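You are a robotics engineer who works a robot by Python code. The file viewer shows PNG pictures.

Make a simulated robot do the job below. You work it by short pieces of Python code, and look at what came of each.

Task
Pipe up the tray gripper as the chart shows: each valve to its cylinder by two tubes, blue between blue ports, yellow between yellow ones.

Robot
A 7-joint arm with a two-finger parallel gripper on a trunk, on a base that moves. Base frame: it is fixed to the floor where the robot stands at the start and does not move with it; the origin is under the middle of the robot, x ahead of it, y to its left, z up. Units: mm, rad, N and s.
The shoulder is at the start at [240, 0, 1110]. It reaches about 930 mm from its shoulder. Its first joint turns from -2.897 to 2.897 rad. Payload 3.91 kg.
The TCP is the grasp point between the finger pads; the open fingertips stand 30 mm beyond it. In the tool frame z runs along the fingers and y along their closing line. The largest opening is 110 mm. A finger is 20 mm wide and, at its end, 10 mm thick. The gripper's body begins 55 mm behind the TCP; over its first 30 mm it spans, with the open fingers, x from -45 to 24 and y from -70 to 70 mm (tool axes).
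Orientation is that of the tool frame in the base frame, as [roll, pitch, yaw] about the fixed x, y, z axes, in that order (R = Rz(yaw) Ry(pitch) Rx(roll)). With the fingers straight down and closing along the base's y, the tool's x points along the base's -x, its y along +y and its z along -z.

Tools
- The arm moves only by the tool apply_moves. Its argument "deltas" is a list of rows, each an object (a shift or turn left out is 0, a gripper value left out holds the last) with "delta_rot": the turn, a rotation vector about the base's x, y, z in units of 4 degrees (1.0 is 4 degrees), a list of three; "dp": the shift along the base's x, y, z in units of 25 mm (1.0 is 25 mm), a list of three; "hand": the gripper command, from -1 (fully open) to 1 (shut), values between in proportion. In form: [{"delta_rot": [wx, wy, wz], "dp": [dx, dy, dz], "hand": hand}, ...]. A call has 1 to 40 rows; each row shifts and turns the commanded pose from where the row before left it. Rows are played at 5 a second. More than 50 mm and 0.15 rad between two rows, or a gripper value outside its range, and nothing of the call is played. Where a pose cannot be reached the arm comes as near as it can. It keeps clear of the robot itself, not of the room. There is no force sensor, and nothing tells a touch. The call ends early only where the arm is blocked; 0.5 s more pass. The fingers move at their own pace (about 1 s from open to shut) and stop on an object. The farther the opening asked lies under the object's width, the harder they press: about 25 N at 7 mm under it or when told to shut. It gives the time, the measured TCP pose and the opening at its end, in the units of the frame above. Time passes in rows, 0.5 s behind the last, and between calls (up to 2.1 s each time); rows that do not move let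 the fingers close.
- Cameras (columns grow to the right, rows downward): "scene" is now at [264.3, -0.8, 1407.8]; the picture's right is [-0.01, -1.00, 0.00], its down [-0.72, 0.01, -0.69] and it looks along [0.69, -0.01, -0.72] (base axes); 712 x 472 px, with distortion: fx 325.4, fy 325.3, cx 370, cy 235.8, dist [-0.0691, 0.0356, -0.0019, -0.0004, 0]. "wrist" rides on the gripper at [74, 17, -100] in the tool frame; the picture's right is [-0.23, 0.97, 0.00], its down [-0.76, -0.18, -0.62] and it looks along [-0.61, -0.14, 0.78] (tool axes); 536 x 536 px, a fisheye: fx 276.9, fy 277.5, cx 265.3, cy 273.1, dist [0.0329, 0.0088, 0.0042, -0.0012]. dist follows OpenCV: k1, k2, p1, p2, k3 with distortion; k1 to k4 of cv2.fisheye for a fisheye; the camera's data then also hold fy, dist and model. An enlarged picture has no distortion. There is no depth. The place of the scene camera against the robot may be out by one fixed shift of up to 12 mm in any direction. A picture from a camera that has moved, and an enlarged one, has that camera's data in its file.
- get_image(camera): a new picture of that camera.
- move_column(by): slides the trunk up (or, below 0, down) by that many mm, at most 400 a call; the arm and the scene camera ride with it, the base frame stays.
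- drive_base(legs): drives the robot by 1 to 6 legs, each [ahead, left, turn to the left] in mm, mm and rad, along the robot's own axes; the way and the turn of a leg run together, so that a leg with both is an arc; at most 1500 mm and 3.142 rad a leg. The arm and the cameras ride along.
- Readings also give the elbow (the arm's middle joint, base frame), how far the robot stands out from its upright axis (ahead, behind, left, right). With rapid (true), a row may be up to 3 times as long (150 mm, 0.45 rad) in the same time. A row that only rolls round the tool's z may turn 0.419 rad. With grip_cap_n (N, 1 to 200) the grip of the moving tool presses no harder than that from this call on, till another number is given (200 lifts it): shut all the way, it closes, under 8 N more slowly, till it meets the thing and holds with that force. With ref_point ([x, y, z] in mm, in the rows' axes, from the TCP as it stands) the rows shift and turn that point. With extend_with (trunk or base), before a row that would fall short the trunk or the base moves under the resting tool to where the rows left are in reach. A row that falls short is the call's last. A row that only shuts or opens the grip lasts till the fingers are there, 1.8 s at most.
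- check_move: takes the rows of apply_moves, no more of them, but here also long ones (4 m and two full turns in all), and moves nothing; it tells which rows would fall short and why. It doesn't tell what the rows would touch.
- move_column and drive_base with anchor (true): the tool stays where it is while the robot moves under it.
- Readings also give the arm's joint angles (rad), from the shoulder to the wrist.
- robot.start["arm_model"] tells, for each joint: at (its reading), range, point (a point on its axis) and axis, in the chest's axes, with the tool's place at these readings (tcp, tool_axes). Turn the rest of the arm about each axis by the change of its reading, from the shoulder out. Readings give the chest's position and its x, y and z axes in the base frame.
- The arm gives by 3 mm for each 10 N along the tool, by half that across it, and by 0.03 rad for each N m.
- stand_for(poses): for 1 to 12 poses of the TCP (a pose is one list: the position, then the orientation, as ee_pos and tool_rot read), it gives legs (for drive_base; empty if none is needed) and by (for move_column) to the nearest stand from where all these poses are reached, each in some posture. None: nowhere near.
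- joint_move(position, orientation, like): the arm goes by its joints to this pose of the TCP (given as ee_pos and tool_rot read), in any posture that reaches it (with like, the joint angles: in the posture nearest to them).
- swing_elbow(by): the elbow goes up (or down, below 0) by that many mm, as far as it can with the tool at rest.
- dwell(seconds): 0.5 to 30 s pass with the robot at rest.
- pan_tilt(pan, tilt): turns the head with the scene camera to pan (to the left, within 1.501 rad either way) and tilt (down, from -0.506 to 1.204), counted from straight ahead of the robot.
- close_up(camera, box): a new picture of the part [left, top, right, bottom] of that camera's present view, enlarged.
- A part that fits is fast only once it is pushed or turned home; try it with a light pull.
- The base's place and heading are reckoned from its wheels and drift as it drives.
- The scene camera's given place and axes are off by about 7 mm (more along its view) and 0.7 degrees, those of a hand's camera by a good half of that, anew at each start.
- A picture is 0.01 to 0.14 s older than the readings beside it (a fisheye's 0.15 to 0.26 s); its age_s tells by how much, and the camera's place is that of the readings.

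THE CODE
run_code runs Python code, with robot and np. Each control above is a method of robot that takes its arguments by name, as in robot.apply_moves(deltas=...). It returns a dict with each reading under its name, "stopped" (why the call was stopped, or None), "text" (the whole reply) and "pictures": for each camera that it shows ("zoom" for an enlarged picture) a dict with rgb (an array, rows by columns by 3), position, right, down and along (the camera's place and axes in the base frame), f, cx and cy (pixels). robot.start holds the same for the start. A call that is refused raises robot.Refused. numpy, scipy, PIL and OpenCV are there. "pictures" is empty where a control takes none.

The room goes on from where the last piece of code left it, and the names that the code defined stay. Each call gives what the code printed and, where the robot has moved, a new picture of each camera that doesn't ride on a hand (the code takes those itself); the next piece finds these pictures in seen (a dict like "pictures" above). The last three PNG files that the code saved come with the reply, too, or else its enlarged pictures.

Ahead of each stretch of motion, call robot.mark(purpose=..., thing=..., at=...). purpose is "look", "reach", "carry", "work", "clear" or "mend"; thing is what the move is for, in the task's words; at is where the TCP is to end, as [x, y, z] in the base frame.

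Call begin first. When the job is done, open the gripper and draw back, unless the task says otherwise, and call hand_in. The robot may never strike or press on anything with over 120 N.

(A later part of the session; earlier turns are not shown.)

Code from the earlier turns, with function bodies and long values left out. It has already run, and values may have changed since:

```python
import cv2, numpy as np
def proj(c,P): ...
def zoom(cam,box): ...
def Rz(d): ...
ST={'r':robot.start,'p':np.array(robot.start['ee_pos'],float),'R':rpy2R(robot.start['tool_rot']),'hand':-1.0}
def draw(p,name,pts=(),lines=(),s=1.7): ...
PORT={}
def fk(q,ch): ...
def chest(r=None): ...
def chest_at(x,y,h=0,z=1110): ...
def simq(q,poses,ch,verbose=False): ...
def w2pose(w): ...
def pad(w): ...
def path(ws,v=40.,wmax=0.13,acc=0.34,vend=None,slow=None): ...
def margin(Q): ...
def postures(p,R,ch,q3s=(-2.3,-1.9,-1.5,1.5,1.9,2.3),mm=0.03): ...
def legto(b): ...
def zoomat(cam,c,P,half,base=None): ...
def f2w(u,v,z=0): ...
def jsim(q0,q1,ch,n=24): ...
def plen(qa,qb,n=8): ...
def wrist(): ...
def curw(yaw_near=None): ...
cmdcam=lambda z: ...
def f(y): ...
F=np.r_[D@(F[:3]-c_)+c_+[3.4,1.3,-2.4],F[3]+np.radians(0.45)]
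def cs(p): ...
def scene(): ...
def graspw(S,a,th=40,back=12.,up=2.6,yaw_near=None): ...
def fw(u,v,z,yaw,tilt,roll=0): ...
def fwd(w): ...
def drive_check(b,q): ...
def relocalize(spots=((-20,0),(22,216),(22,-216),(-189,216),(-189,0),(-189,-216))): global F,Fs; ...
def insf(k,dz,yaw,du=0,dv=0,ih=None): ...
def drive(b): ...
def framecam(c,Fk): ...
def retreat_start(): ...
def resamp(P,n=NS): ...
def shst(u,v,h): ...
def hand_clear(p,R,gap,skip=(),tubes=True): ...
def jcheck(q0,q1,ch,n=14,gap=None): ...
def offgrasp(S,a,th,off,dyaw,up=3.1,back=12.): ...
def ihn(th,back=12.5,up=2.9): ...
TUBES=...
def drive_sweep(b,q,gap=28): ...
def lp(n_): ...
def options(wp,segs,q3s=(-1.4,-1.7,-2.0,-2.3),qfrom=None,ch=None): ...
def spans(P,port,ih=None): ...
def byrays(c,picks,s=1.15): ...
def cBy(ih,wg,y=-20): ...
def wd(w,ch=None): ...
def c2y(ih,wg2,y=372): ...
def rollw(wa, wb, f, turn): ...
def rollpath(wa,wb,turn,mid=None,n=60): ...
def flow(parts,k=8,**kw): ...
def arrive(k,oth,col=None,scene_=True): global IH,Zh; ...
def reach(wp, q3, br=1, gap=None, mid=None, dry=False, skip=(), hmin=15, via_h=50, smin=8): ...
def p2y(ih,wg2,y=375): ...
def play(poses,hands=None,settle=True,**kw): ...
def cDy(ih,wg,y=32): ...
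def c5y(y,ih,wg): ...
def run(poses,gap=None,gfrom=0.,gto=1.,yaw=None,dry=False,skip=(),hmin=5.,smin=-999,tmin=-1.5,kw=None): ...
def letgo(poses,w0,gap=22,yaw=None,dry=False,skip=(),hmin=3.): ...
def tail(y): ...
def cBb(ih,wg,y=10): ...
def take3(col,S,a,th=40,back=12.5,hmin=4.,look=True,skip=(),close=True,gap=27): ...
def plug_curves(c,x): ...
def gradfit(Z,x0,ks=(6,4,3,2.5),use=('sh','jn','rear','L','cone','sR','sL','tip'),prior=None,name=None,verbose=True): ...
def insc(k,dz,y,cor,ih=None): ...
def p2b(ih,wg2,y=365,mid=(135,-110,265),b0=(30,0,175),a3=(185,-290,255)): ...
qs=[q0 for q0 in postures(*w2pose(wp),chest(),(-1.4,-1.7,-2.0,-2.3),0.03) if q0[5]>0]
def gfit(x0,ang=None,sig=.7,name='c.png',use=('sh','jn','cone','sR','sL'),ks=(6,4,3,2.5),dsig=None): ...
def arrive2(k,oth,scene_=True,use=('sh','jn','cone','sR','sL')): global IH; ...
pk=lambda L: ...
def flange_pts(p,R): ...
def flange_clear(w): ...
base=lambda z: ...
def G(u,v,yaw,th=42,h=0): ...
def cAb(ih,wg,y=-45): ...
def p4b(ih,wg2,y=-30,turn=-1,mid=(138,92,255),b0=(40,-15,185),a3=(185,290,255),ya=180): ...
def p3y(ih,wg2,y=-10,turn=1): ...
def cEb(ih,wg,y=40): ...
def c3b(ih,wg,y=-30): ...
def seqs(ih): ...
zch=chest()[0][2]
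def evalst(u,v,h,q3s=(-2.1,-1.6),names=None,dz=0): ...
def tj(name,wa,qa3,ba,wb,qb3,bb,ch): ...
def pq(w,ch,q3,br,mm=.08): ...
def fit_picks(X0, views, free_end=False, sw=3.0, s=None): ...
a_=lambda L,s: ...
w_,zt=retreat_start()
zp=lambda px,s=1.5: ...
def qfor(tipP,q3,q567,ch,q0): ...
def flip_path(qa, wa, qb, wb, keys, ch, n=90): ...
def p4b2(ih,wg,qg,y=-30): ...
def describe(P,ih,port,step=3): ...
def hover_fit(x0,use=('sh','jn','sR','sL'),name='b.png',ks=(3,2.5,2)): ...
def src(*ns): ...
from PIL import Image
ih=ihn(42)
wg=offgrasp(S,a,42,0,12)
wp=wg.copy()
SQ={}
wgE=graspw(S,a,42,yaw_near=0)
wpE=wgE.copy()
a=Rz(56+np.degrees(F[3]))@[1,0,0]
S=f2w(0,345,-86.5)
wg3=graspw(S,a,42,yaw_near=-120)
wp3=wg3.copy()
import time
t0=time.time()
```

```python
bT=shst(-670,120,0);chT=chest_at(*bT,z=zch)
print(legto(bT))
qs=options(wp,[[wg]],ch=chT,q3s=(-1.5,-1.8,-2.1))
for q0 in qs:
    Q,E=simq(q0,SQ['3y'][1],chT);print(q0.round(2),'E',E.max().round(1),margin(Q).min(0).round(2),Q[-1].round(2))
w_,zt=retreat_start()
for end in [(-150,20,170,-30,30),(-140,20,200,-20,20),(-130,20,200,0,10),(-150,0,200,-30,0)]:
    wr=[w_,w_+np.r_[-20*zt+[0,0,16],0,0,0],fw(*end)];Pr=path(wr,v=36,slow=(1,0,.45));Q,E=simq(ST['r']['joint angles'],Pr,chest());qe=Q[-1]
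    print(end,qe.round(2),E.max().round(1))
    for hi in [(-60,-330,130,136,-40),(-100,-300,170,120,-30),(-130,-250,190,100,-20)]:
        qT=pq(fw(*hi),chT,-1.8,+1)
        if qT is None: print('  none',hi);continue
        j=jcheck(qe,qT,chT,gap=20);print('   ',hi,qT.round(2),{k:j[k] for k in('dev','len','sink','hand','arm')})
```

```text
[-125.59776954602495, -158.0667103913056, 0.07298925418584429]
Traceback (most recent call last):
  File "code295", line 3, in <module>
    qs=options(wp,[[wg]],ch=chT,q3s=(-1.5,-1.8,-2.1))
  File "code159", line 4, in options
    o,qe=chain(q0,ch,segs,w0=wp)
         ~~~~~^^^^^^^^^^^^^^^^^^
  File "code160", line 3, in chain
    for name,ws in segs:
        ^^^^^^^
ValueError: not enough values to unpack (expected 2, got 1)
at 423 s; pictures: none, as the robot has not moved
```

```python
for q0 in postures(*w2pose(pad(wp)),chT,(-1.5,-1.8,-2.1),.08):
    Q,E=simq(q0,SQ['3y'][1],chT);print(q0.round(2),'E',E.max().round(1),margin(Q).min(0).round(2),Q[-1].round(2))
w_,zt=retreat_start()
for end in [(-150,20,170,-30,30),(-140,20,200,-20,20),(-130,20,200,0,10),(-150,0,200,-30,0)]:
    wr=[w_,w_+np.r_[-20*zt+[0,0,16],0,0,0],fw(*end)];Pr=path(wr,v=36,slow=(1,0,.45));Q,E=simq(ST['r']['joint angles'],Pr,chest());qe=Q[-1]
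    print(end,qe.round(2),E.max().round(1))
    for hi in [(-60,-330,130,136,-40),(-100,-300,170,120,-30),(-130,-250,190,100,-20)]:
        qT=pq(fw(*hi),chT,-1.8,+1)
        if qT is None: print('  none',hi);continue
        j=jcheck(qe,qT,chT,gap=20);print('   ',hi,qT.round(2),{k:j[k] for k in('dev','len','sink','hand','arm')})
```

```text
[ 1.17  1.37 -1.5   1.25  0.67 -1.05 -2.12] E 562.5 [1.3  0.1  0.76 0.54 0.94 0.66 0.  ] [ 1.06  1.82 -1.79  1.72 -1.92  0.77 -2.24]
[ 1.17  1.37 -1.5   1.25 -2.47  1.05  1.03] E 0.1 [1.59 0.33 1.02 0.58 0.33 0.58 0.54] [ 1.09  1.55 -1.55  1.72 -2.07  1.02 -2.38]
[ 1.15  1.58 -1.8   1.25  0.86 -0.9  -1.93] E 752.4 [1.3  0.13 0.72 0.19 0.91 0.68 0.1 ] [ 1.07  1.77 -1.74  1.72 -1.95  0.82 -2.26]
[ 1.15  1.58 -1.8   1.25 -2.28  0.9   1.21] E 0.1 [1.55 0.2  0.72 0.58 0.52 0.71 0.53] [ 1.08  1.67 -1.66  1.72 -2.    0.91 -2.31]
[ 1.08  1.77 -2.1   1.25  1.04 -0.73 -1.76] E 708.2 [1.29 0.08 0.42 0.19 0.93 0.61 0.1 ] [ 1.06  1.81 -1.79  1.72 -1.93  0.78 -2.24]
[ 1.08  1.77 -2.1   1.25 -2.1   0.73  1.38] E 0.1 [1.51 0.08 0.42 0.58 0.69 0.83 0.52] [ 1.07  1.79 -1.76  1.72 -1.94  0.8  -2.25]
(-150, 20, 170, -30, 30) [ 1.72  1.89 -1.22  2.27  1.57 -1.37  1.11] 0.0
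    (-60, -330, 130, 136, -40) [ 1.24  1.94 -1.8   1.3  -1.71  0.99  0.96] {'dev': 241, 'len': 667, 'sink': 0, 'hand': ((109.0, 'tip', 'plug Bb', 22), 211.1, (93, 'tip', '2b', 21)), 'arm': 208}
    (-100, -300, 170, 120, -30) [ 1.19  2.06 -1.8   1.26 -1.51  1.27  1.13] {'dev': 251, 'len': 676, 'sink': 6, 'hand': ((146.7, 'tip', 'plug 5b', 19), 242.9, (115, 'tip', '5y', 18)), 'arm': 255}
    (-130, -250, 190, 100, -20) [ 1.14  2.05 -1.7   1.21 -1.43  1.58  1.44] {'dev': 268, 'len': 703, 'sink': 0, 'hand': ((155.5, 'tip', 'plug Dy', 22), 263.5, (112, 'tip', '5y', 18)), 'arm': 284}
(-140, 20, 200, -20, 20) [ 1.64  1.93 -1.2   2.06  1.82 -1.46  0.79] 0.0
    (-60, -330, 130, 136, -40) [ 1.24  1.94 -1.8   1.3  -1.71  0.99  0.96] {'dev': 248, 'len': 700, 'sink': 0, 'hand': ((110.7, 'tip', 'plug Bb', 22), 213.9, (94, 'tip', '2b', 21)), 'arm': 208}
    (-100, -300, 170, 120, -30) [ 1.19  2.06 -1.8   1.26 -1.51  1.27  1.13] {'dev': 261, 'len': 718, 'sink': 3, 'hand': ((150.9, 'tip', 'plug Db', 22), 248.6, (129, 'tip', '5b', 22)), 'arm': 261}
    (-130, -250, 190, 100, -20) [ 1.14  2.05 -1.7   1.21 -1.43  1.58  1.44] {'dev': 281, 'len': 754, 'sink': 6, 'hand': ((158.3, 'tip', 'plug Dy', 22), 269.2, (124, 'tip', '5y', 19)), 'arm': 289}
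(-130, 20, 200, 0, 10) [ 1.53  1.94 -1.26  1.87  1.96 -1.58  0.36] 0.1
    (-60, -330, 130, 136, -40) [ 1.24  1.94 -1.8   1.3  -1.71  0.99  0.96] {'dev': 252, 'len': 726, 'sink': 0, 'hand': ((110.5, 'tip', 'plug Bb', 22), 214.8, (92, 'tip', '2b', 21)), 'arm': 208}
    (-100, -300, 170, 120, -30) [ 1.19  2.06 -1.8   1.26 -1.51  1.27  1.13] {'dev': 267, 'len': 751, 'sink': 1, 'hand': ((153.1, 'tip', 'plug Db', 22), 249.5, (129, 'tip', '2b', 21)), 'arm': 262}
    (-130, -250, 190, 100, -20) [ 1.14  2.05 -1.7   1.21 -1.43  1.58  1.44] {'dev': 288, 'len': 793, 'sink': 5, 'hand': ((158.6, 'tip', 'plug Db', 23), 270.1, (126, 'tip', '5y', 19)), 'arm': 291}
(-150, 0, 200, -30, 0) [ 1.49  1.97 -1.31  1.77  2.02 -1.73  0.82] 0.1
    (-60, -330, 130, 136, -40) [ 1.24  1.94 -1.8   1.3  -1.71  0.99  0.96] {'dev': 258, 'len': 760, 'sink': 0, 'hand': ((111.2, 'tip', 'plug Bb', 22), 215.5, (92, 'tip', '2b', 21)), 'arm': 208}
    (-100, -300, 170, 120, -30) [ 1.19  2.06 -1.8   1.26 -1.51  1.27  1.13] {'dev': 272, 'len': 788, 'sink': 0, 'hand': ((154.4, 'tip', 'plug Db', 23), 250.4, (129, 'tip', '2b', 21)), 'arm': 262}
    (-130, -250, 190, 100, -20) [ 1.14  2.05 -1.7   1.21 -1.43  1.58  1.44] {'dev': 291, 'len': 832, 'sink': 3, 'hand': ((158.6, 'tip', 'plug Db', 23), 270.8, (130, 'tip', '5y', 19)), 'arm': 292}
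at 423 s; pictures: none, as the robot has not moved
```

```python
res=[]
his=[(-25,-320,40,136,-46),(-40,-320,90,136,-44)]
qTs=[pq(fw(*hi),chT,q3,+1) for hi in his for q3 in(-1.6,-1.9)]
for end in [(u,v,z,y,t) for (u,v,z) in[(-110,5,110),(-110,0,150),(-130,10,130),(-90,0,170)] for y,t in[(-30,41),(-15,50),(0,60),(-15,65),(-30,60)]]:
    wr=[w_,w_+np.r_[-20*zt+[0,0,16],0,0,0],fw(*end)];Pr=path(wr,v=36,slow=(1,0,.45));Q,E=simq(ST['r']['joint angles'],Pr,chest());qe=Q[-1]
    for i,qT in enumerate(qTs):
        j=jsim(qe,qT,chT,14);res.append((j['dev'],round(plen(qe,qT,14)),j['sink'],end,i,qe.round(2).tolist(),round(E.max())))
for r_ in sorted(res)[:22]: print(r_)
print([q.round(2) for q in qTs])
```

```text
(108, 432, 36, (-110, 5, 110, 0, 60), 3, [1.97, 1.64, -1.56, 2.38, 1.07, -0.58, 0.65], 0)
(110, 458, 25, (-110, 5, 110, 0, 60), 1, [1.97, 1.64, -1.56, 2.38, 1.07, -0.58, 0.65], 0)
(111, 457, 31, (-130, 10, 130, 0, 60), 3, [2.03, 1.65, -1.49, 2.42, 1.17, -0.6, 0.6], 0)
(115, 486, 20, (-130, 10, 130, 0, 60), 1, [2.03, 1.65, -1.49, 2.42, 1.17, -0.6, 0.6], 0)
(119, 464, 25, (-110, 0, 150, 0, 60), 3, [1.97, 1.65, -1.44, 2.35, 1.24, -0.63, 0.56], 0)
(122, 493, 17, (-110, 0, 150, 0, 60), 1, [1.97, 1.65, -1.44, 2.35, 1.24, -0.63, 0.56], 0)
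(126, 476, 19, (-90, 0, 170, 0, 60), 3, [1.9, 1.66, -1.39, 2.3, 1.28, -0.68, 0.56], 0)
(127, 458, 39, (-110, 5, 110, -15, 65), 3, [1.91, 1.56, -1.59, 2.5, 0.56, -0.87, 1.18], 0)
(128, 505, 14, (-90, 0, 170, 0, 60), 1, [1.9, 1.66, -1.39, 2.3, 1.28, -0.68, 0.56], 0)
(130, 480, 34, (-130, 10, 130, -15, 65), 3, [1.97, 1.59, -1.52, 2.56, 0.64, -0.88, 1.15], 0)
(132, 487, 28, (-110, 5, 110, -15, 65), 1, [1.91, 1.56, -1.59, 2.5, 0.56, -0.87, 1.18], 0)
(135, 511, 22, (-130, 10, 130, -15, 65), 1, [1.97, 1.59, -1.52, 2.56, 0.64, -0.88, 1.15], 0)
(136, 483, 26, (-110, 0, 150, -15, 65), 3, [1.92, 1.61, -1.47, 2.49, 0.72, -0.87, 1.13], 0)
(139, 479, 15, (-110, 5, 110, 0, 60), 2, [1.97, 1.64, -1.56, 2.38, 1.07, -0.58, 0.65], 0)
(139, 514, 17, (-110, 0, 150, -15, 65), 1, [1.92, 1.61, -1.47, 2.49, 0.72, -0.87, 1.13], 0)
(140, 493, 19, (-90, 0, 170, -15, 65), 3, [1.85, 1.65, -1.42, 2.43, 0.78, -0.9, 1.12], 0)
(142, 501, 8, (-110, 5, 110, 0, 60), 0, [1.97, 1.64, -1.56, 2.38, 1.07, -0.58, 0.65], 0)
(143, 524, 13, (-90, 0, 170, -15, 65), 1, [1.85, 1.65, -1.42, 2.43, 0.78, -0.9, 1.12], 0)
(144, 504, 12, (-130, 10, 130, 0, 60), 2, [2.03, 1.65, -1.49, 2.42, 1.17, -0.6, 0.6], 0)
(148, 528, 6, (-130, 10, 130, 0, 60), 0, [2.03, 1.65, -1.49, 2.42, 1.17, -0.6, 0.6], 0)
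(150, 513, 10, (-110, 0, 150, 0, 60), 2, [1.97, 1.65, -1.44, 2.35, 1.24, -0.63, 0.56], 0)
(152, 499, 15, (-110, 5, 110, -15, 65), 2, [1.91, 1.56, -1.59, 2.5, 0.56, -0.87, 1.18], 0)
[array([ 1.2 ,  1.57, -1.6 ,  1.31, -2.24,  1.07,  1.06]), array([ 1.16,  1.79, -1.9 ,  1.31, -2.03,  0.88,  1.2 ]), array([ 1.24,  1.69, -1.6 ,  1.33, -2.08,  1.1 ,  1.02]), array([ 1.19,  1.91, -1.9 ,  1.33, -1.85,  0.89,  1.12])]
at 423 s; pictures: none, as the robot has not moved
```

```python
for end in [(-125,12,140,-5,56),(-120,10,130,-8,54),(-130,14,160,-5,55)]:
    wr=[w_,w_+np.r_[-22*zt+[0,0,12],0,0,0],fw(*end)];Pr=path(wr,v=36,slow=(1,0,.45));Q=letgo(Pr,w_,19.5,dry=True,skip=('plug 4b','4b','5y'));qe=Q[-1]
    print(drive_sweep(bT,qe,20))
    for i in (0,1,2):
        j=jcheck(qe,qTs[i],chT,gap=20);print('   ',i,j)
print(drive_check(bT,qe))
```

```text
rows 12 | sim err 0.0 marg [0.9  0.43 0.89 0.14 1.71 0.86 1.78] end [ 1.97  1.68 -1.42  2.43  1.15 -0.76  0.75] 
  hand (8.1, 'tip', 'valves', 0) (21.6, 'tip', 'plug 4b', 0) table 99.6 tubes (20, 'body', '3y', 0) (-1, 'finger', '5y', 0) | arm 98 ('flange', 'E') tubes (20, 'body', '3y') | every row is in reach
(((101.1, 'tip', 'plug Ey', 8), 219.9, (56, 'tip', '5y', 0)), (np.float64(189.12166486469363), 'flange', 'E'), (56, 'finger', '5y'))
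    0 {'dev': 172, 'sink': 0, 'tubes': (28, 'finger', '2b'), 'hand': ((26.3, 'tip', 'plug Bb', 21), 119.2, (29, 'tip', '2b', 21)), 'len': 569, 'arm': 119}
    1 {'dev': 139, 'sink': 15, 'tubes': (24, 'body', '5y'), 'hand': ((23.8, 'tip', 'plug Bb', 21), 103.1, (23, 'body', '5y', 16)), 'len': 523, 'arm': 106}
    2 {'dev': 169, 'sink': 7, 'tubes': (61, 'finger', '2b'), 'hand': ((65.9, 'tip', 'plug Bb', 22), 162.7, (63, 'tip', '2b', 21)), 'len': 543, 'arm': 161}
rows 11 | sim err 0.0 marg [0.94 0.43 0.89 0.14 1.76 0.86 1.78] end [ 1.92  1.69 -1.44  2.42  1.1  -0.82  0.84] 
  hand (8.2, 'tip', 'valves', 0) (24.3, 'tip', 'plug 4b', 0) table 99.7 tubes (20, 'body', '3y', 0) (-1, 'tip', '5y', 1) | arm 99 ('flange', 'E') tubes (20, 'body', '3y') | every row is in reach
(((91.3, 'tip', 'plug Ey', 9), 214.3, (45, 'tip', '5y', 0)), (np.float64(181.85462725187043), 'flange', 'E'), (45, 'finger', '5y'))
    0 {'dev': 181, 'sink': 0, 'tubes': (27, 'finger', '2b'), 'hand': ((26.0, 'tip', 'plug Bb', 21), 119.5, (27, 'tip', '2b', 21)), 'len': 575, 'arm': 119}
    1 {'dev': 148, 'sink': 14, 'tubes': (22, 'finger', '5b'), 'hand': ((22.2, 'tip', 'plug Bb', 21), 104.1, (19, 'tip', '5b', 16)), 'len': 527, 'arm': 108}
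    2 {'dev': 177, 'sink': 6, 'tubes': (60, 'finger', '2b'), 'hand': ((65.3, 'tip', 'plug Bb', 22), 163.3, (62, 'tip', '2b', 21)), 'len': 550, 'arm': 161}
rows 12 | sim err 0.1 marg [0.89 0.42 0.89 0.14 1.61 0.86 1.78] end [ 1.97  1.69 -1.35  2.42  1.26 -0.81  0.71] 
  hand (8.1, 'tip', 'valves', 0) (22.6, 'tip', 'plug 4b', 0) table 99.6 tubes (20, 'body', '3y', 0) (-1, 'tip', '5y', 1) | arm 98 ('flange', 'E') tubes (20, 'body', '3y') | every row is in reach
(((121.2, 'tip', 'plug Ey', 7), 242.8, (76, 'tip', '5y', 0)), (np.float64(211.53020054203625), 'flange', 'E'), (76, 'finger', '5y'))
    0 {'dev': 181, 'sink': 0, 'tubes': (29, 'finger', '2b'), 'hand': ((28.6, 'tip', 'plug Bb', 21), 120.7, (30, 'tip', '2b', 21)), 'len': 596, 'arm': 119}
    1 {'dev': 149, 'sink': 12, 'tubes': (30, 'finger', '2b'), 'hand': ((23.2, 'tip', 'plug Bb', 21), 106.8, (28, 'tip', '2b', 21)), 'len': 551, 'arm': 111}
    2 {'dev': 178, 'sink': 4, 'tubes': (62, 'finger', '2b'), 'hand': ((66.5, 'tip', 'plug Bb', 22), 166.2, (64, 'tip', '2b', 21)), 'len': 570, 'arm': 164}
[(574, 319, 174, [-136, 14, 160]), (597, 337, 181, [-150, 1, 160]), (621, 355, 189, [-165, -12, 160]), (644, 374, 196, [-179, -25, 160]), (668, 392, 200, [-193, -38, 160]), (691, 409, 206, [-208, -52, 160]), (715, 427, 212, [-222, -65, 160]), (739, 445, 219, [-236, -79, 160]), (762, 462, 227, [-250, -92, 160])]
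at 423 s; pictures: scene
```

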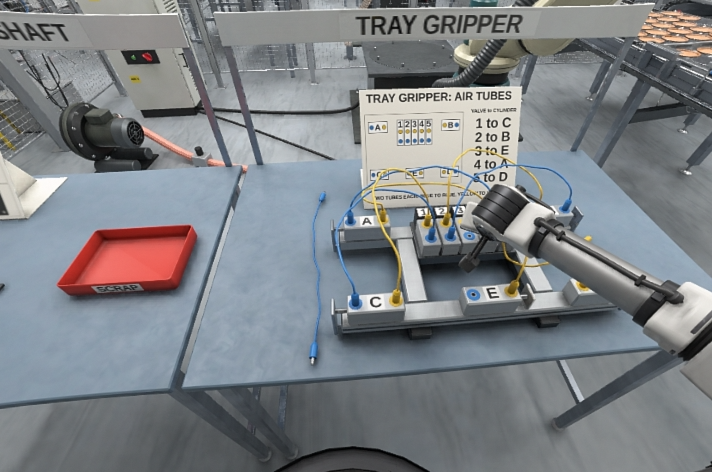

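```python
end=(-130,14,160,-5,55)
wr=[w_,w_+np.r_[-22*zt+[0,0,12],0,0,0],fw(*end)];Pr=path(wr,v=36,slow=(1,0,.45))
robot.mark(purpose='clear',thing='blue tube in valve 4',at=[float(v) for v in Pr[-1][0]])
r=letgo(Pr,w_,19.5,yaw=-5,skip=('plug 4b','4b','5y'))
Wa=wrist();Sa=scene();Za=zoom('scene',[320,120,640,340])
Image.fromarray(Wa['rgb']).resize((1072,1072),Image.LANCZOS).save('a.png');Image.fromarray(Za['rgb']).save('b.png')
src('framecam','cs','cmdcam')
```

```text
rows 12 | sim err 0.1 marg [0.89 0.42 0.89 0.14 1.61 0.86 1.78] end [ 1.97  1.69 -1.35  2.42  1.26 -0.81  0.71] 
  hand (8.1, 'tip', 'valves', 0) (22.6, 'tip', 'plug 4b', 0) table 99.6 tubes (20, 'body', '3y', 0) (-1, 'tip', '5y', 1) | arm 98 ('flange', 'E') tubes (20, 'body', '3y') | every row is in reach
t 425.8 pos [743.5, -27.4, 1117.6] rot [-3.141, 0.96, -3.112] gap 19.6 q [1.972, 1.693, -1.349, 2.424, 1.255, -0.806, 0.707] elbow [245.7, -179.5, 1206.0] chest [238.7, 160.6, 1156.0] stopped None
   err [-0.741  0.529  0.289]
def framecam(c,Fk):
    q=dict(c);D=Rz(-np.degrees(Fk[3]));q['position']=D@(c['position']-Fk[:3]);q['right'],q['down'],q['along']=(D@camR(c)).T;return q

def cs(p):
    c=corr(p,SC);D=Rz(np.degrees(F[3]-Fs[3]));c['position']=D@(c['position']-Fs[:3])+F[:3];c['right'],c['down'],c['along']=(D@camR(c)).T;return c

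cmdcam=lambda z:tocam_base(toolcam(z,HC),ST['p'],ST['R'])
at 426 s; pictures: scene, a.png, b.png
```

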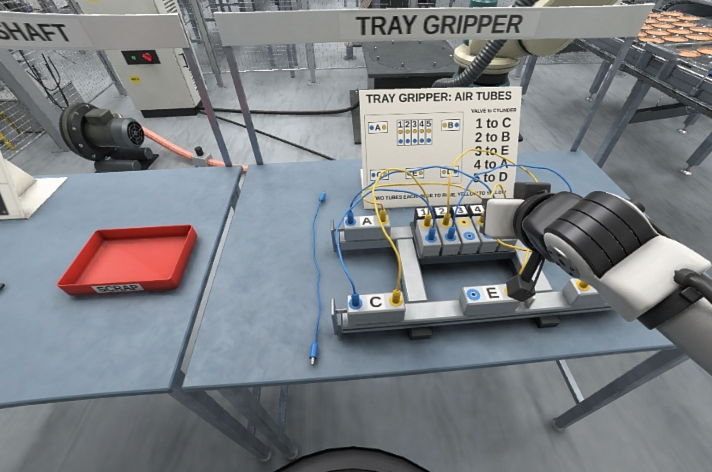

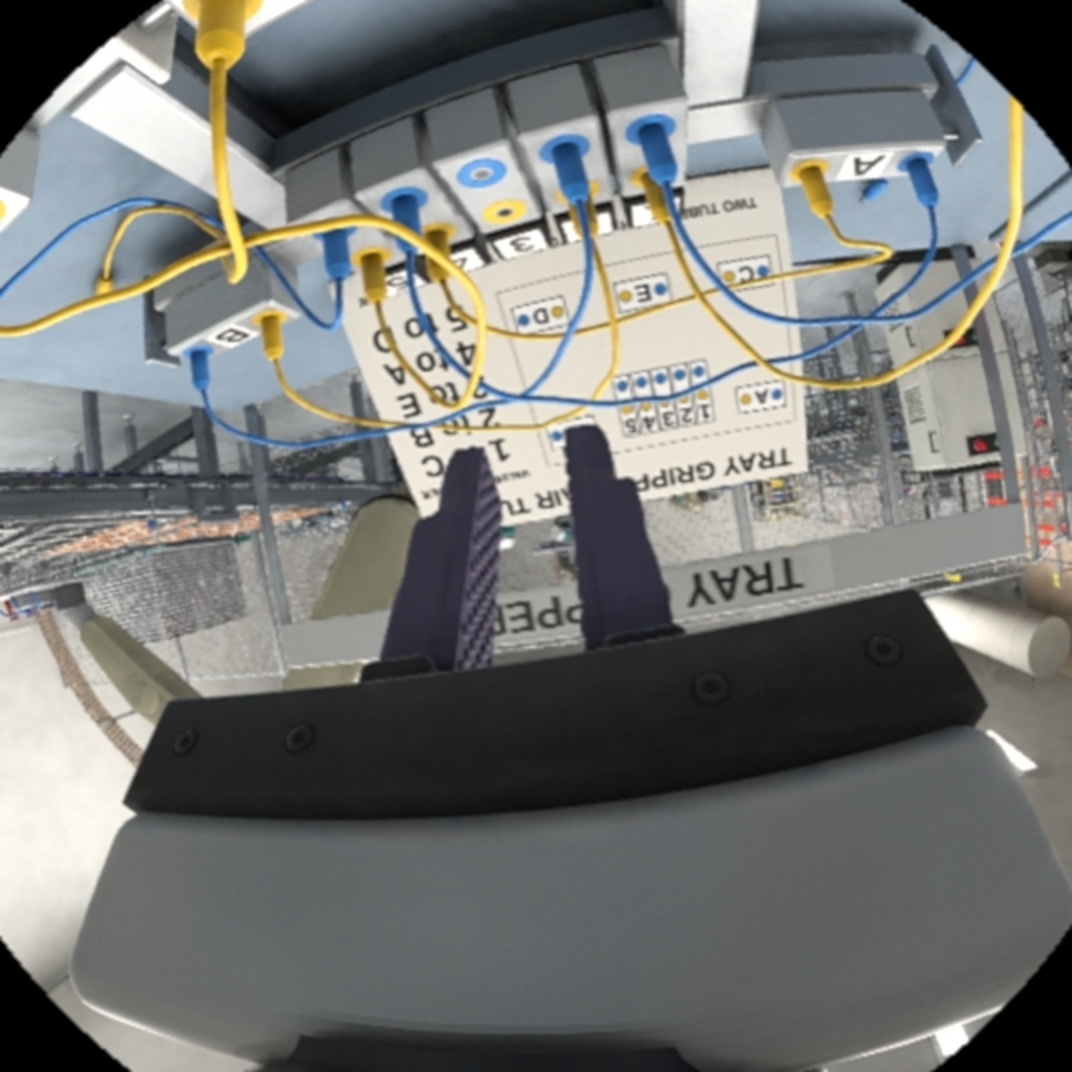

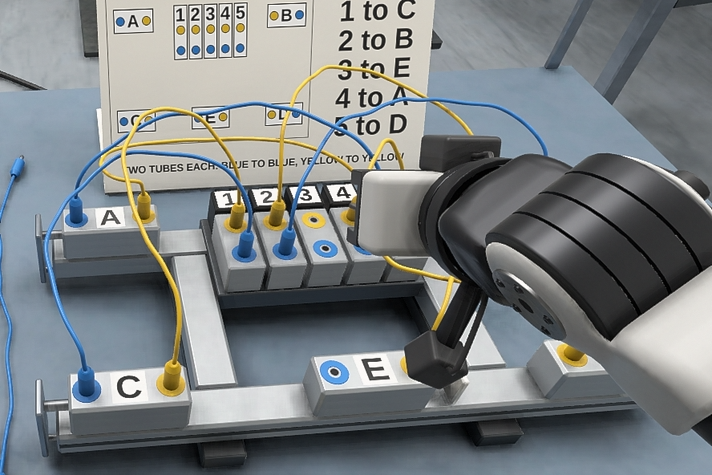

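```python
vWa=framecam(cmdcam(Wa),F);vZa=framecam(cs(Za),F)
qe=np.array(ST['r']['joint angles']);print(drive_sweep(bT,qe,20))
pe=fk(qe,chest_at(*bT,z=chest()[0][2]))[0]
robot.mark(purpose='reach',thing='free plug of the yellow tube from E',at=[float(v) for v in w2pose(pad(wg))[0]])
r=drive(bT);print(r['stopped'],r['robot x, y, heading'])
relocalize();ZP=F[2]-86.5
Wb=wrist();Zb=zoom('scene',[250,130,560,340])
Image.fromarray(Wb['rgb']).resize((1072,1072),Image.LANCZOS).save('a.png');Image.fromarray(Zb['rgb']).save('b.png');print(F,fwd(curw()))
```

```text
(((120.8, 'tip', 'plug Ey', 7), 242.4, (76, 'tip', '5y', 0)), (np.float64(211.21581575028566), 'flange', 'E'), (76, 'finger', '5y'))
t 427.7 pos [643.0, -149.9, 1117.1] rot [-3.142, 0.957, -3.038] gap 19.6 q [1.97, 1.693, -1.349, 2.424, 1.255, -0.808, 0.709] elbow [160.4, -341.8, 1208.3] chest [125.1, -0.3, 1156.5] stopped None
  base [-13.1, -15.0, 0.119]
None [-13.1, -15.0, 0.119]
rings ['3b', '3y', 'Eb'] worst 0.20 moved [ 0.371 -5.793  0.    -0.002]
robot in frame coordinates [-905.  122.] 0.2
[899.697 -31.741 940.104   0.115] [-244.2  -88.5  159.8   -0.7   54.8    0. ]
at 428 s; pictures: scene, a.png, b.png
```

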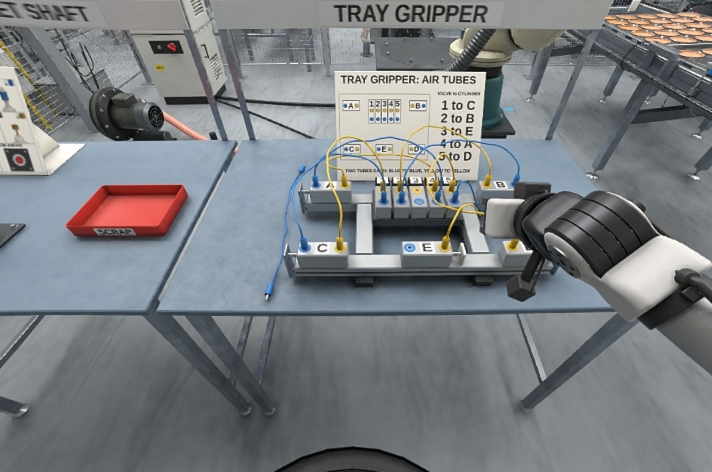

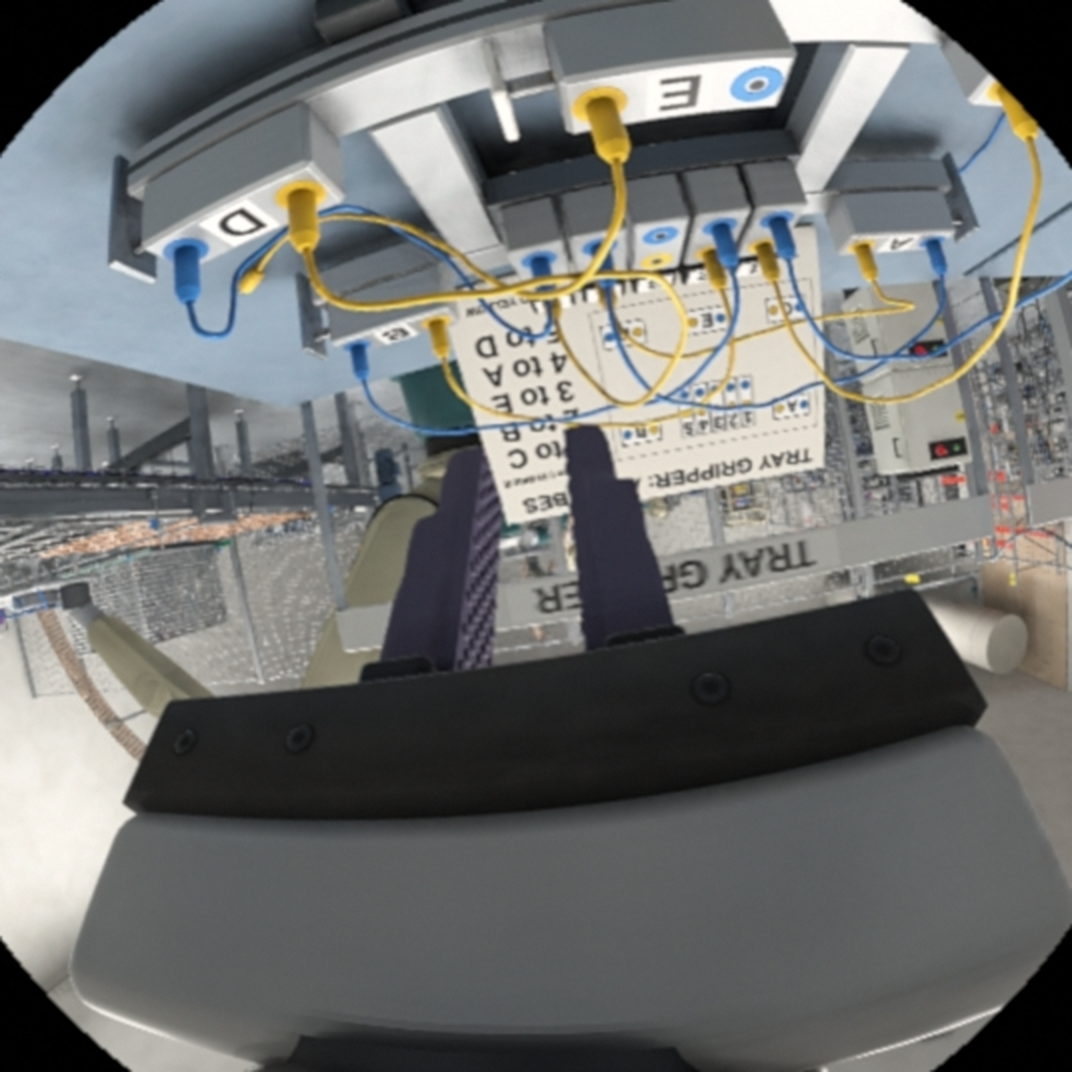

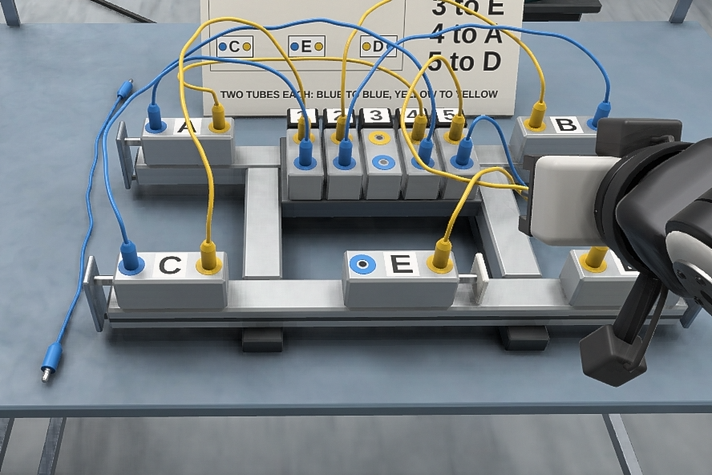

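```python
vWb=framecam(cmdcam(Wb),F);vZb=framecam(cs(Zb),F)
h2=lambda L:[(np.array(L,float)+.5)/2-.5]
X5=fit_picks(np.array(TUBES['5y']),[(vWb,h2([(305,250),(318,285),(345,303),(400,303),(460,292),(520,283),(580,277),(630,274),(665,283),(685,315),(682,355),(660,392),(632,404),(600,388),(572,355),(556,310)])),
 (vWa,h2([(0,330),(50,320),(120,292),(190,260),(260,237),(320,221),(370,218),(420,235),(460,270),(481,315),(481,365),(468,400),(450,406),(420,387),(395,350),(378,305)])),
 (vZb,[[(528,190),(490,187),(450,178),(420,160),(404,130),(408,95),(425,65),(438,57),(452,72),(461,100)]]),(vZa,[[(450,279),(420,275),(395,266)],[(372,165),(382,142),(395,150),(401,168)]])])
A_=np.r_[PORT['Ab'],30.];B_=np.r_[PORT['4b'],30.];X0=resamp(np.array([A_,A_+[5,-10,45],[40,190,105],[30,100,125],[10,20,120],[-25,-30,85],B_]),len(TUBES['4b'])-1);X0=X0 if len(X0)>5 else None
X4=fit_picks(X0,[(vWb,h2([(940,275),(940,300),(920,335),(880,360),(830,380),(780,398),(720,408),(670,402),(635,375),(615,335),(608,295)])),
 (vWa,h2([(932,205),(932,250),(910,295),(870,325),(810,355),(740,370),(680,393),(620,402),(560,402),(500,393),(450,365),(420,320),(410,260)])),
 (vZb,[[(155,103),(155,85),(165,65),(190,52),(230,38),(270,24),(310,20),(350,24),(390,40),(420,70),(433,105),(429,135)]]),(vZa,[[(77,196),(85,170),(105,152),(140,135),(180,122),(220,108),(255,103),(295,112),(325,135),(350,165)]])])
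X3=fit_picks(np.array(TUBES['3y']),[(vWb,h2([(618,162),(619,210),(605,255),(580,283),(545,293),(500,285),(460,262),(420,238),(380,222),(335,217),(300,230),(270,255),(258,272)])),
 (vWa,h2([(218,60),(219,140),(228,210),(240,262),(238,277),(228,255),(215,235),(185,215),(155,207),(125,220),(108,255),(105,280)])),(vZb,[[(445,238),(455,208),(470,185),(490,170),(508,175),(520,190)]])],free_end=True)
for X in (X5,X4,X3): print(len(X),np.round(resamp(X,14)).astype(int).tolist())
TUBES['5y'],TUBES['4b'],TUBES['3y']=X5,X4,X3
draw(vWb,'a.png',lines=[proj(vWb,np.array(X)) for X in TUBES.values()],s=2);draw(vZb,'b.png',lines=[proj(vZb,np.array(X)) for X in TUBES.values()],s=1.5)
S,a=lp('YR3t');Zp=zoomat('wrist',cmdcam(Wb),S,45);c=cmdcam(Zp);draw(Zp,'c.png',lines=[proj(c,np.array([S-30*a,S,S+13.5*a]))],s=1);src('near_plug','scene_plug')
```

```text
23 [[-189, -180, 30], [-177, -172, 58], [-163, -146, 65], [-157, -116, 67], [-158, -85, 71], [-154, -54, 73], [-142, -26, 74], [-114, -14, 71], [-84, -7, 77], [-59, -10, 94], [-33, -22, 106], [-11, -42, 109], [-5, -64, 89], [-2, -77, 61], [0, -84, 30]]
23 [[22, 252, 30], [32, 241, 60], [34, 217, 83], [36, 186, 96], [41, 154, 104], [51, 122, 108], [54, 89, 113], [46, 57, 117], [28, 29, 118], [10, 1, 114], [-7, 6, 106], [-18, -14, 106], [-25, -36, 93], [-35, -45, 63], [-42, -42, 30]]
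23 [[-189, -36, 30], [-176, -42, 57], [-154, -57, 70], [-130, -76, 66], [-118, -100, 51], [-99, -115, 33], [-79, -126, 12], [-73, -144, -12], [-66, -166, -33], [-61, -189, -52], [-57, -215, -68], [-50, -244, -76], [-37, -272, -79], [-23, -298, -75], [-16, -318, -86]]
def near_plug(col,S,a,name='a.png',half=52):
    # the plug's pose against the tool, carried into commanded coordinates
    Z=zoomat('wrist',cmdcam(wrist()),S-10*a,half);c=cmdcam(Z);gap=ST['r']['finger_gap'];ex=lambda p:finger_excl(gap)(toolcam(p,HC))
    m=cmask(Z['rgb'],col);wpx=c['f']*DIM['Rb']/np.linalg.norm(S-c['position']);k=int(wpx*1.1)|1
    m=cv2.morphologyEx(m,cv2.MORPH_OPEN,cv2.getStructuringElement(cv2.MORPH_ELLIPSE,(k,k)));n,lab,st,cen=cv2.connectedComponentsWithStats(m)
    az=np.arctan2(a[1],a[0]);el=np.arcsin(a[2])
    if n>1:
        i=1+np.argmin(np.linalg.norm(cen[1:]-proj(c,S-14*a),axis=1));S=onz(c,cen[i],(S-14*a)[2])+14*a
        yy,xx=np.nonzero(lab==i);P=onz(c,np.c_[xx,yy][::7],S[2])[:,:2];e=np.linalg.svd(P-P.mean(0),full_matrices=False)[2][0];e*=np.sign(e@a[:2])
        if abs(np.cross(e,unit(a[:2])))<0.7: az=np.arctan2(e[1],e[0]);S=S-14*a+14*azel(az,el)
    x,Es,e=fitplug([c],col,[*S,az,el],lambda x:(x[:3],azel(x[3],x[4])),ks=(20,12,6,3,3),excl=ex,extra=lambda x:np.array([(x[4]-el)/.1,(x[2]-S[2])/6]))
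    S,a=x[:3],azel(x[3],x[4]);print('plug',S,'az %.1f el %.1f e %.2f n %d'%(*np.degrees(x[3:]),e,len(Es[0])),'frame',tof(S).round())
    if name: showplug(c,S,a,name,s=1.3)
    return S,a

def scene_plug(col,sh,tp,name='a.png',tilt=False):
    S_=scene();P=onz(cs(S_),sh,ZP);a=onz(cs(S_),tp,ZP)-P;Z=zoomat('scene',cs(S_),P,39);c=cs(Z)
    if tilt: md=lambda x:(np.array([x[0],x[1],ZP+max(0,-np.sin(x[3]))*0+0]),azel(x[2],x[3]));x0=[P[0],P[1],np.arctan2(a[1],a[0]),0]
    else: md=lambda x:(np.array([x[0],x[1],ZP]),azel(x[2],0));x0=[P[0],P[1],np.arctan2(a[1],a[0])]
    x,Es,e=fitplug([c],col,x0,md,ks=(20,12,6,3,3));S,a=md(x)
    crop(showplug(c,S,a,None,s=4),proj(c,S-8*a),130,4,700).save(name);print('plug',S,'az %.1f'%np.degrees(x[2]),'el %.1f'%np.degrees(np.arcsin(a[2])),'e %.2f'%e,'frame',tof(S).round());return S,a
at 428 s; pictures: a.png, b.png, c.png
```

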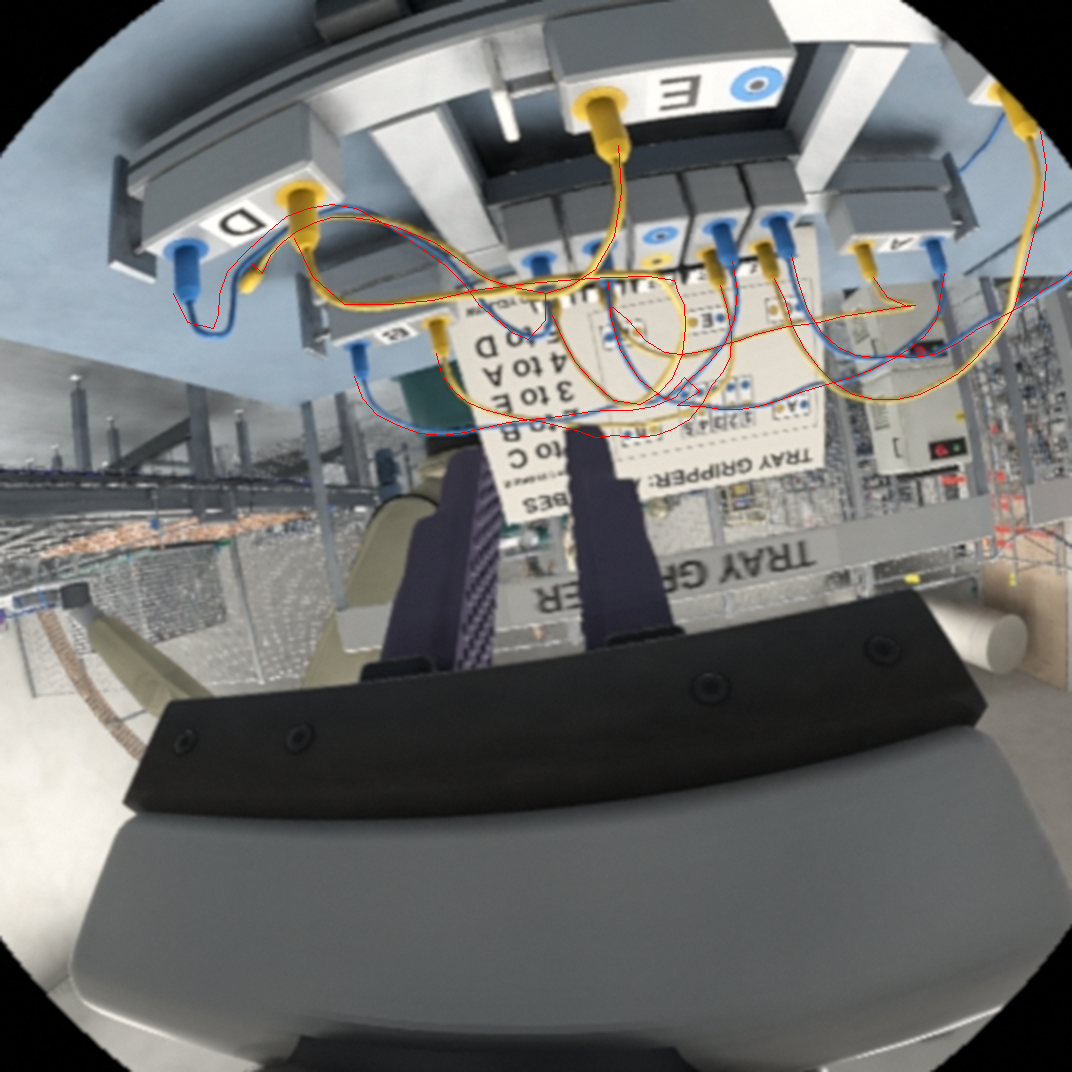

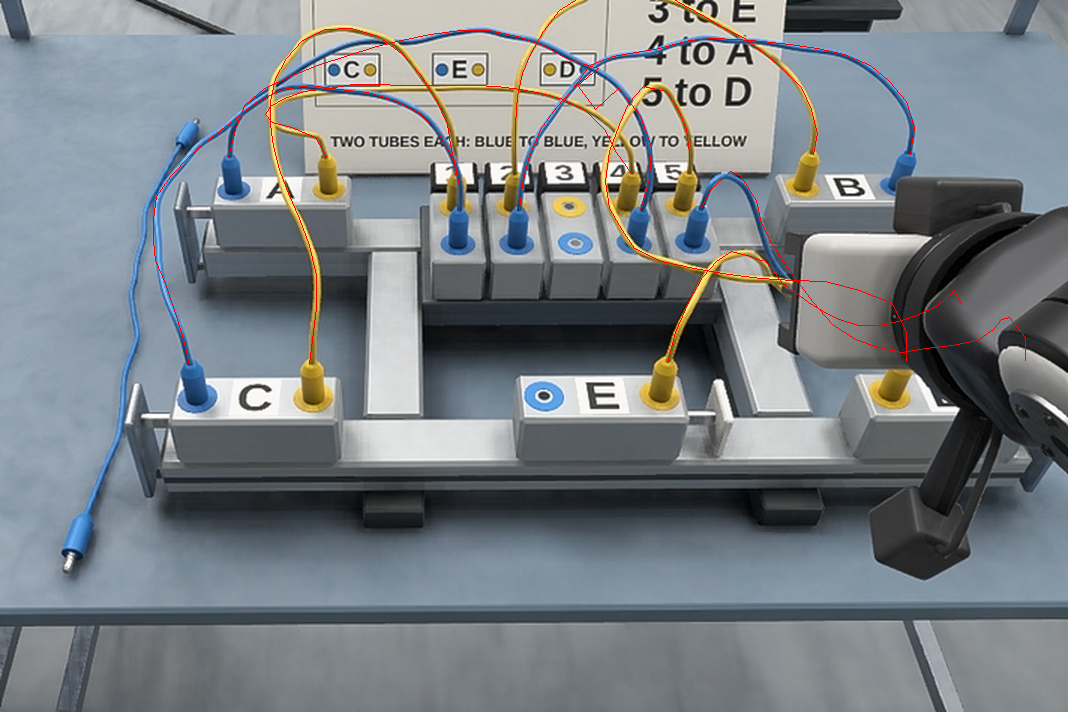

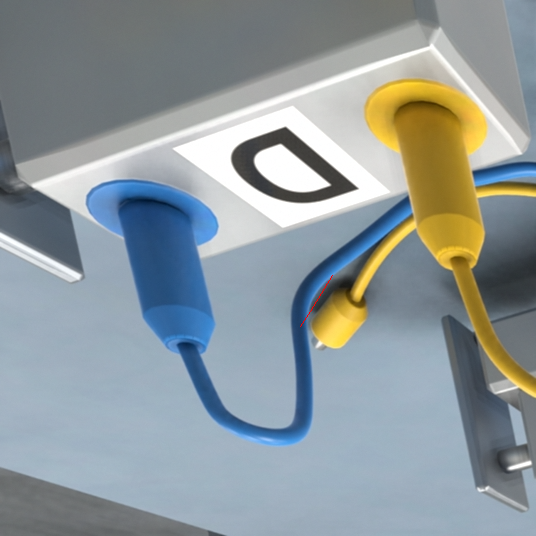

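```python
V4=[(vWb,h2([(940,275),(940,300),(920,335),(880,360),(830,380),(780,398),(720,408),(670,402),(635,375),(615,335),(608,295)])),
 (vWa,h2([(932,205),(932,250),(910,295),(870,325),(810,355),(740,370),(680,393),(620,402),(560,402),(500,393),(450,365),(420,320),(410,260)])),
 (vZb,[[(155,103),(155,85),(165,65),(190,52),(230,38),(270,24),(310,20),(350,24),(390,40),(420,70),(433,105),(429,135)]]),(vZa,[[(77,196),(85,170),(105,152),(140,135),(180,122),(220,108),(255,103),(295,112),(325,135),(350,165)]])]
X0=resamp(np.array([A_,[32,241,60],[60,200,90],[80,120,110],[70,50,115],[30,-20,110],[-25,-42,75],B_]),22)
X4=fit_picks(X0,V4,sw=10);print(np.round(resamp(X4,14)).astype(int).tolist());TUBES['4b']=X4
draw(vZb,'b.png',lines=[proj(vZb,np.array(X)) for X in TUBES.values()],s=1.5)
S,a=lp('YR3t');ch=chest();qe=np.array(ST['r']['joint angles'])
for off,dy in[(0,0),(0,12),(6,12),(6,8),(3,16),(8,16)]:
    for th in (36,42):
        w=offgrasp(S,a,th,off,dy);print(off,dy,th,hand_clear(*w2pose(pad(w)),27),flange_clear(*w2pose(pad(w))) if False else '')
for hi in [(-25,-320,20,136,-47),(-25,-320,40,136,-46),(-30,-320,60,136,-45)]:
    for q3 in(-1.6,-1.75):
        qT=pq(fw(*hi),ch,q3,+1);print(hi,qT.round(2),jcheck(qe,qT,ch,gap=20))
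```

```text
[[22, 252, 30], [31, 242, 59], [34, 220, 82], [35, 190, 95], [40, 160, 103], [49, 129, 107], [54, 98, 111], [50, 67, 116], [35, 39, 118], [12, 17, 119], [-18, 8, 117], [-32, -17, 117], [-35, -38, 92], [-38, -45, 62], [-42, -42, 30]]
0 0 36 ((-5.3, 'body', 'B'), 0.9, (7, 'finger', '3y')) 
0 0 42 ((-6.4, 'body', 'B'), 0.9, (7, 'finger', '3y')) 
0 12 36 ((3.0, 'finger', 'pB'), 0.9, (1, 'finger', '3y')) 
0 12 42 ((3.5, 'finger', 'pB'), 0.9, (2, 'finger', '3y')) 
6 12 36 ((8.9, 'finger', 'pB'), 0.9, (1, 'tip', '3y')) 
6 12 42 ((7.4, 'body', 'pB'), 0.9, (-1, 'tip', '3y')) 
6 8 36 ((7.5, 'finger', 'pB'), 0.9, (0, 'finger', '3y')) 
6 8 42 ((2.5, 'body', 'pB'), 0.9, (1, 'tip', '3y')) 
3 16 36 ((7.3, 'finger', 'pB'), 0.9, (0, 'finger', '3y')) 
3 16 42 ((7.3, 'finger', 'pB'), 0.9, (0, 'tip', '3y')) 
8 16 36 ((12.1, 'finger', 'pB'), 0.9, (0, 'tip', '3y')) 
8 16 42 ((12.3, 'finger', 'pB'), 0.9, (0, 'tip', '3y')) 
(-25, -320, 20, 136, -47) [ 1.23  1.52 -1.6   1.33 -2.32  1.05  1.09] {'dev': 182, 'sink': 0, 'tubes': (23, 'finger', '2b'), 'hand': ((17.5, 'tip', 'plug Bb', 21), 102.0, (22, 'tip', '2b', 21)), 'len': 606, 'arm': 99}
(-25, -320, 20, 136, -47) [ 1.21  1.64 -1.75  1.33 -2.22  0.96  1.17] {'dev': 165, 'sink': 2, 'tubes': (27, 'finger', '2b'), 'hand': ((19.7, 'tip', 'plug Bb', 21), 97.1, (25, 'tip', '2b', 21)), 'len': 583, 'arm': 99}
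(-25, -320, 40, 136, -46) [ 1.22  1.57 -1.6   1.32 -2.25  1.07  1.06] {'dev': 181, 'sink': 0, 'tubes': (29, 'finger', '2b'), 'hand': ((28.9, 'tip', 'plug Bb', 21), 120.9, (30, 'tip', '2b', 21)), 'len': 597, 'arm': 119}
(-25, -320, 40, 136, -46) [ 1.21  1.68 -1.75  1.32 -2.14  0.97  1.14] {'dev': 165, 'sink': 4, 'tubes': (29, 'finger', '2b'), 'hand': ((24.9, 'tip', 'plug Bb', 21), 115.1, (29, 'tip', '2b', 21)), 'len': 573, 'arm': 117}
(-30, -320, 60, 136, -45) [ 1.23  1.61 -1.6   1.33 -2.18  1.08  1.04] {'dev': 180, 'sink': 0, 'tubes': (41, 'finger', '2b'), 'hand': ((40.9, 'tip', 'plug Bb', 22), 139.7, (41, 'tip', '2b', 21)), 'len': 586, 'arm': 138}
(-30, -320, 60, 136, -45) [ 1.22  1.73 -1.75  1.33 -2.07  0.98  1.12] {'dev': 164, 'sink': 6, 'tubes': (40, 'finger', '2b'), 'hand': ((40.4, 'tip', 'plug Bb', 22), 132.8, (40, 'tip', '2b', 21)), 'len': 561, 'arm': 134}
at 428 s; pictures: b.png
```

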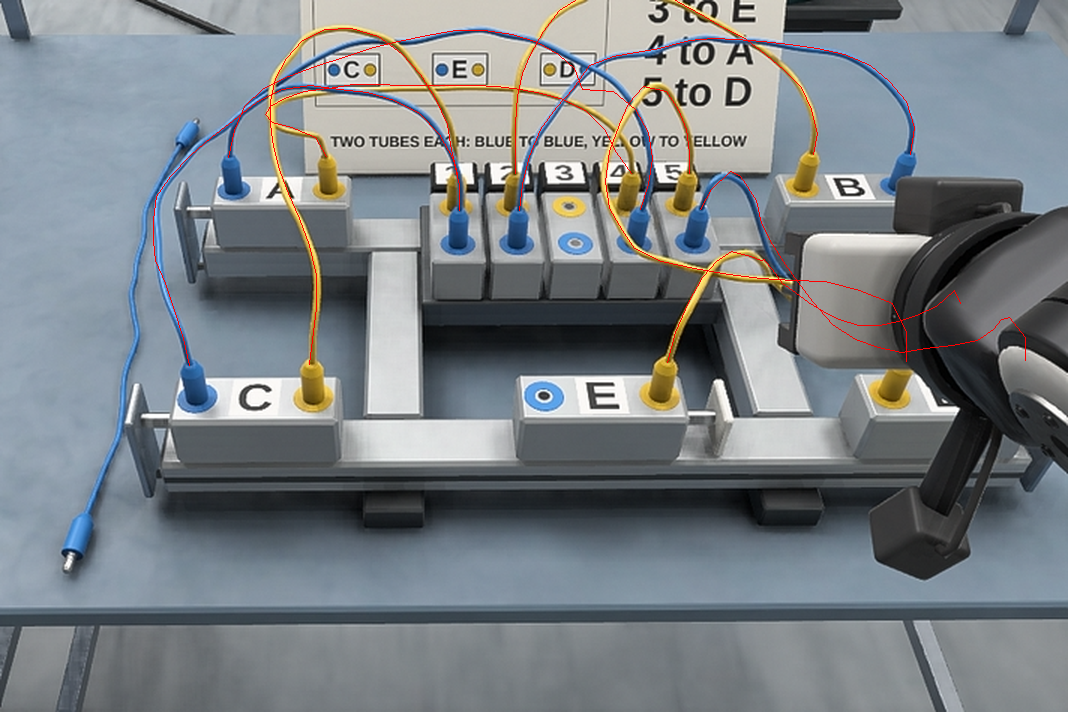

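```python
for hi in [(-45,-335,20,136,-46),(-45,-345,10,136,-46),(-35,-345,25,136,-46),(-50,-330,40,136,-45),(-40,-340,40,136,-45)]:
    for q3 in(-1.6,-1.7):
        qT=pq(fw(*hi),ch,q3,+1);j=jcheck(qe,qT,ch,gap=20);print(hi,qT.round(2),j['dev'],j['sink'],j['hand'],j['len'],j['arm'])
```

```text
(-45, -335, 20, 136, -46) [ 1.28  1.52 -1.6   1.36 -2.29  1.05  1.05] 179 0 ((33.5, 'tip', 'plug Bb', 21), 102.9, (32, 'body', '5b', 22)) 600 93
(-45, -335, 20, 136, -46) [ 1.28  1.6  -1.7   1.36 -2.22  0.98  1.11] 169 0 ((35.0, 'tip', 'plug Bb', 21), 99.9, (29, 'body', '5b', 20)) 583 93
(-45, -345, 10, 136, -46) [ 1.28  1.5  -1.6   1.33 -2.29  1.02  1.03] 181 0 ((31.3, 'tip', 'pB', 22), 94.4, (30, 'body', '5b', 21)) 606 84
(-45, -345, 10, 136, -46) [ 1.27  1.58 -1.7   1.33 -2.23  0.96  1.09] 171 0 ((30.8, 'tip', 'pB', 22), 91.3, (27, 'body', '5b', 20)) 589 84
(-35, -345, 25, 136, -46) [ 1.25  1.54 -1.6   1.29 -2.25  1.02  1.02] 183 0 ((28.2, 'tip', 'plug Bb', 21), 108.4, (33, 'tip', '2b', 21)) 603 101
(-35, -345, 25, 136, -46) [ 1.24  1.61 -1.7   1.29 -2.18  0.96  1.07] 171 0 ((28.4, 'tip', 'plug Bb', 21), 105.3, (33, 'tip', '2b', 21)) 586 101
(-50, -330, 40, 136, -45) [ 1.29  1.57 -1.6   1.39 -2.22  1.07  1.05] 178 0 ((45.1, 'tip', 'plug Bb', 21), 121.3, (41, 'body', '5b', 22)) 589 112
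(-50, -330, 40, 136, -45) [ 1.28  1.66 -1.7   1.39 -2.15  1.01  1.11] 167 1 ((44.3, 'tip', 'plug Bb', 21), 118.4, (37, 'body', '5b', 20)) 572 112
(-40, -340, 40, 136, -45) [ 1.26  1.57 -1.6   1.32 -2.21  1.05  1.01] 181 0 ((37.5, 'tip', 'plug Bb', 21), 122.2, (41, 'tip', '2b', 21)) 593 116
(-40, -340, 40, 136, -45) [ 1.25  1.65 -1.7   1.32 -2.13  0.99  1.06] 170 0 ((36.3, 'tip', 'plug Bb', 21), 119.3, (41, 'tip', '2b', 21)) 577 116
at 428 s; pictures: none, as the robot has not moved
```

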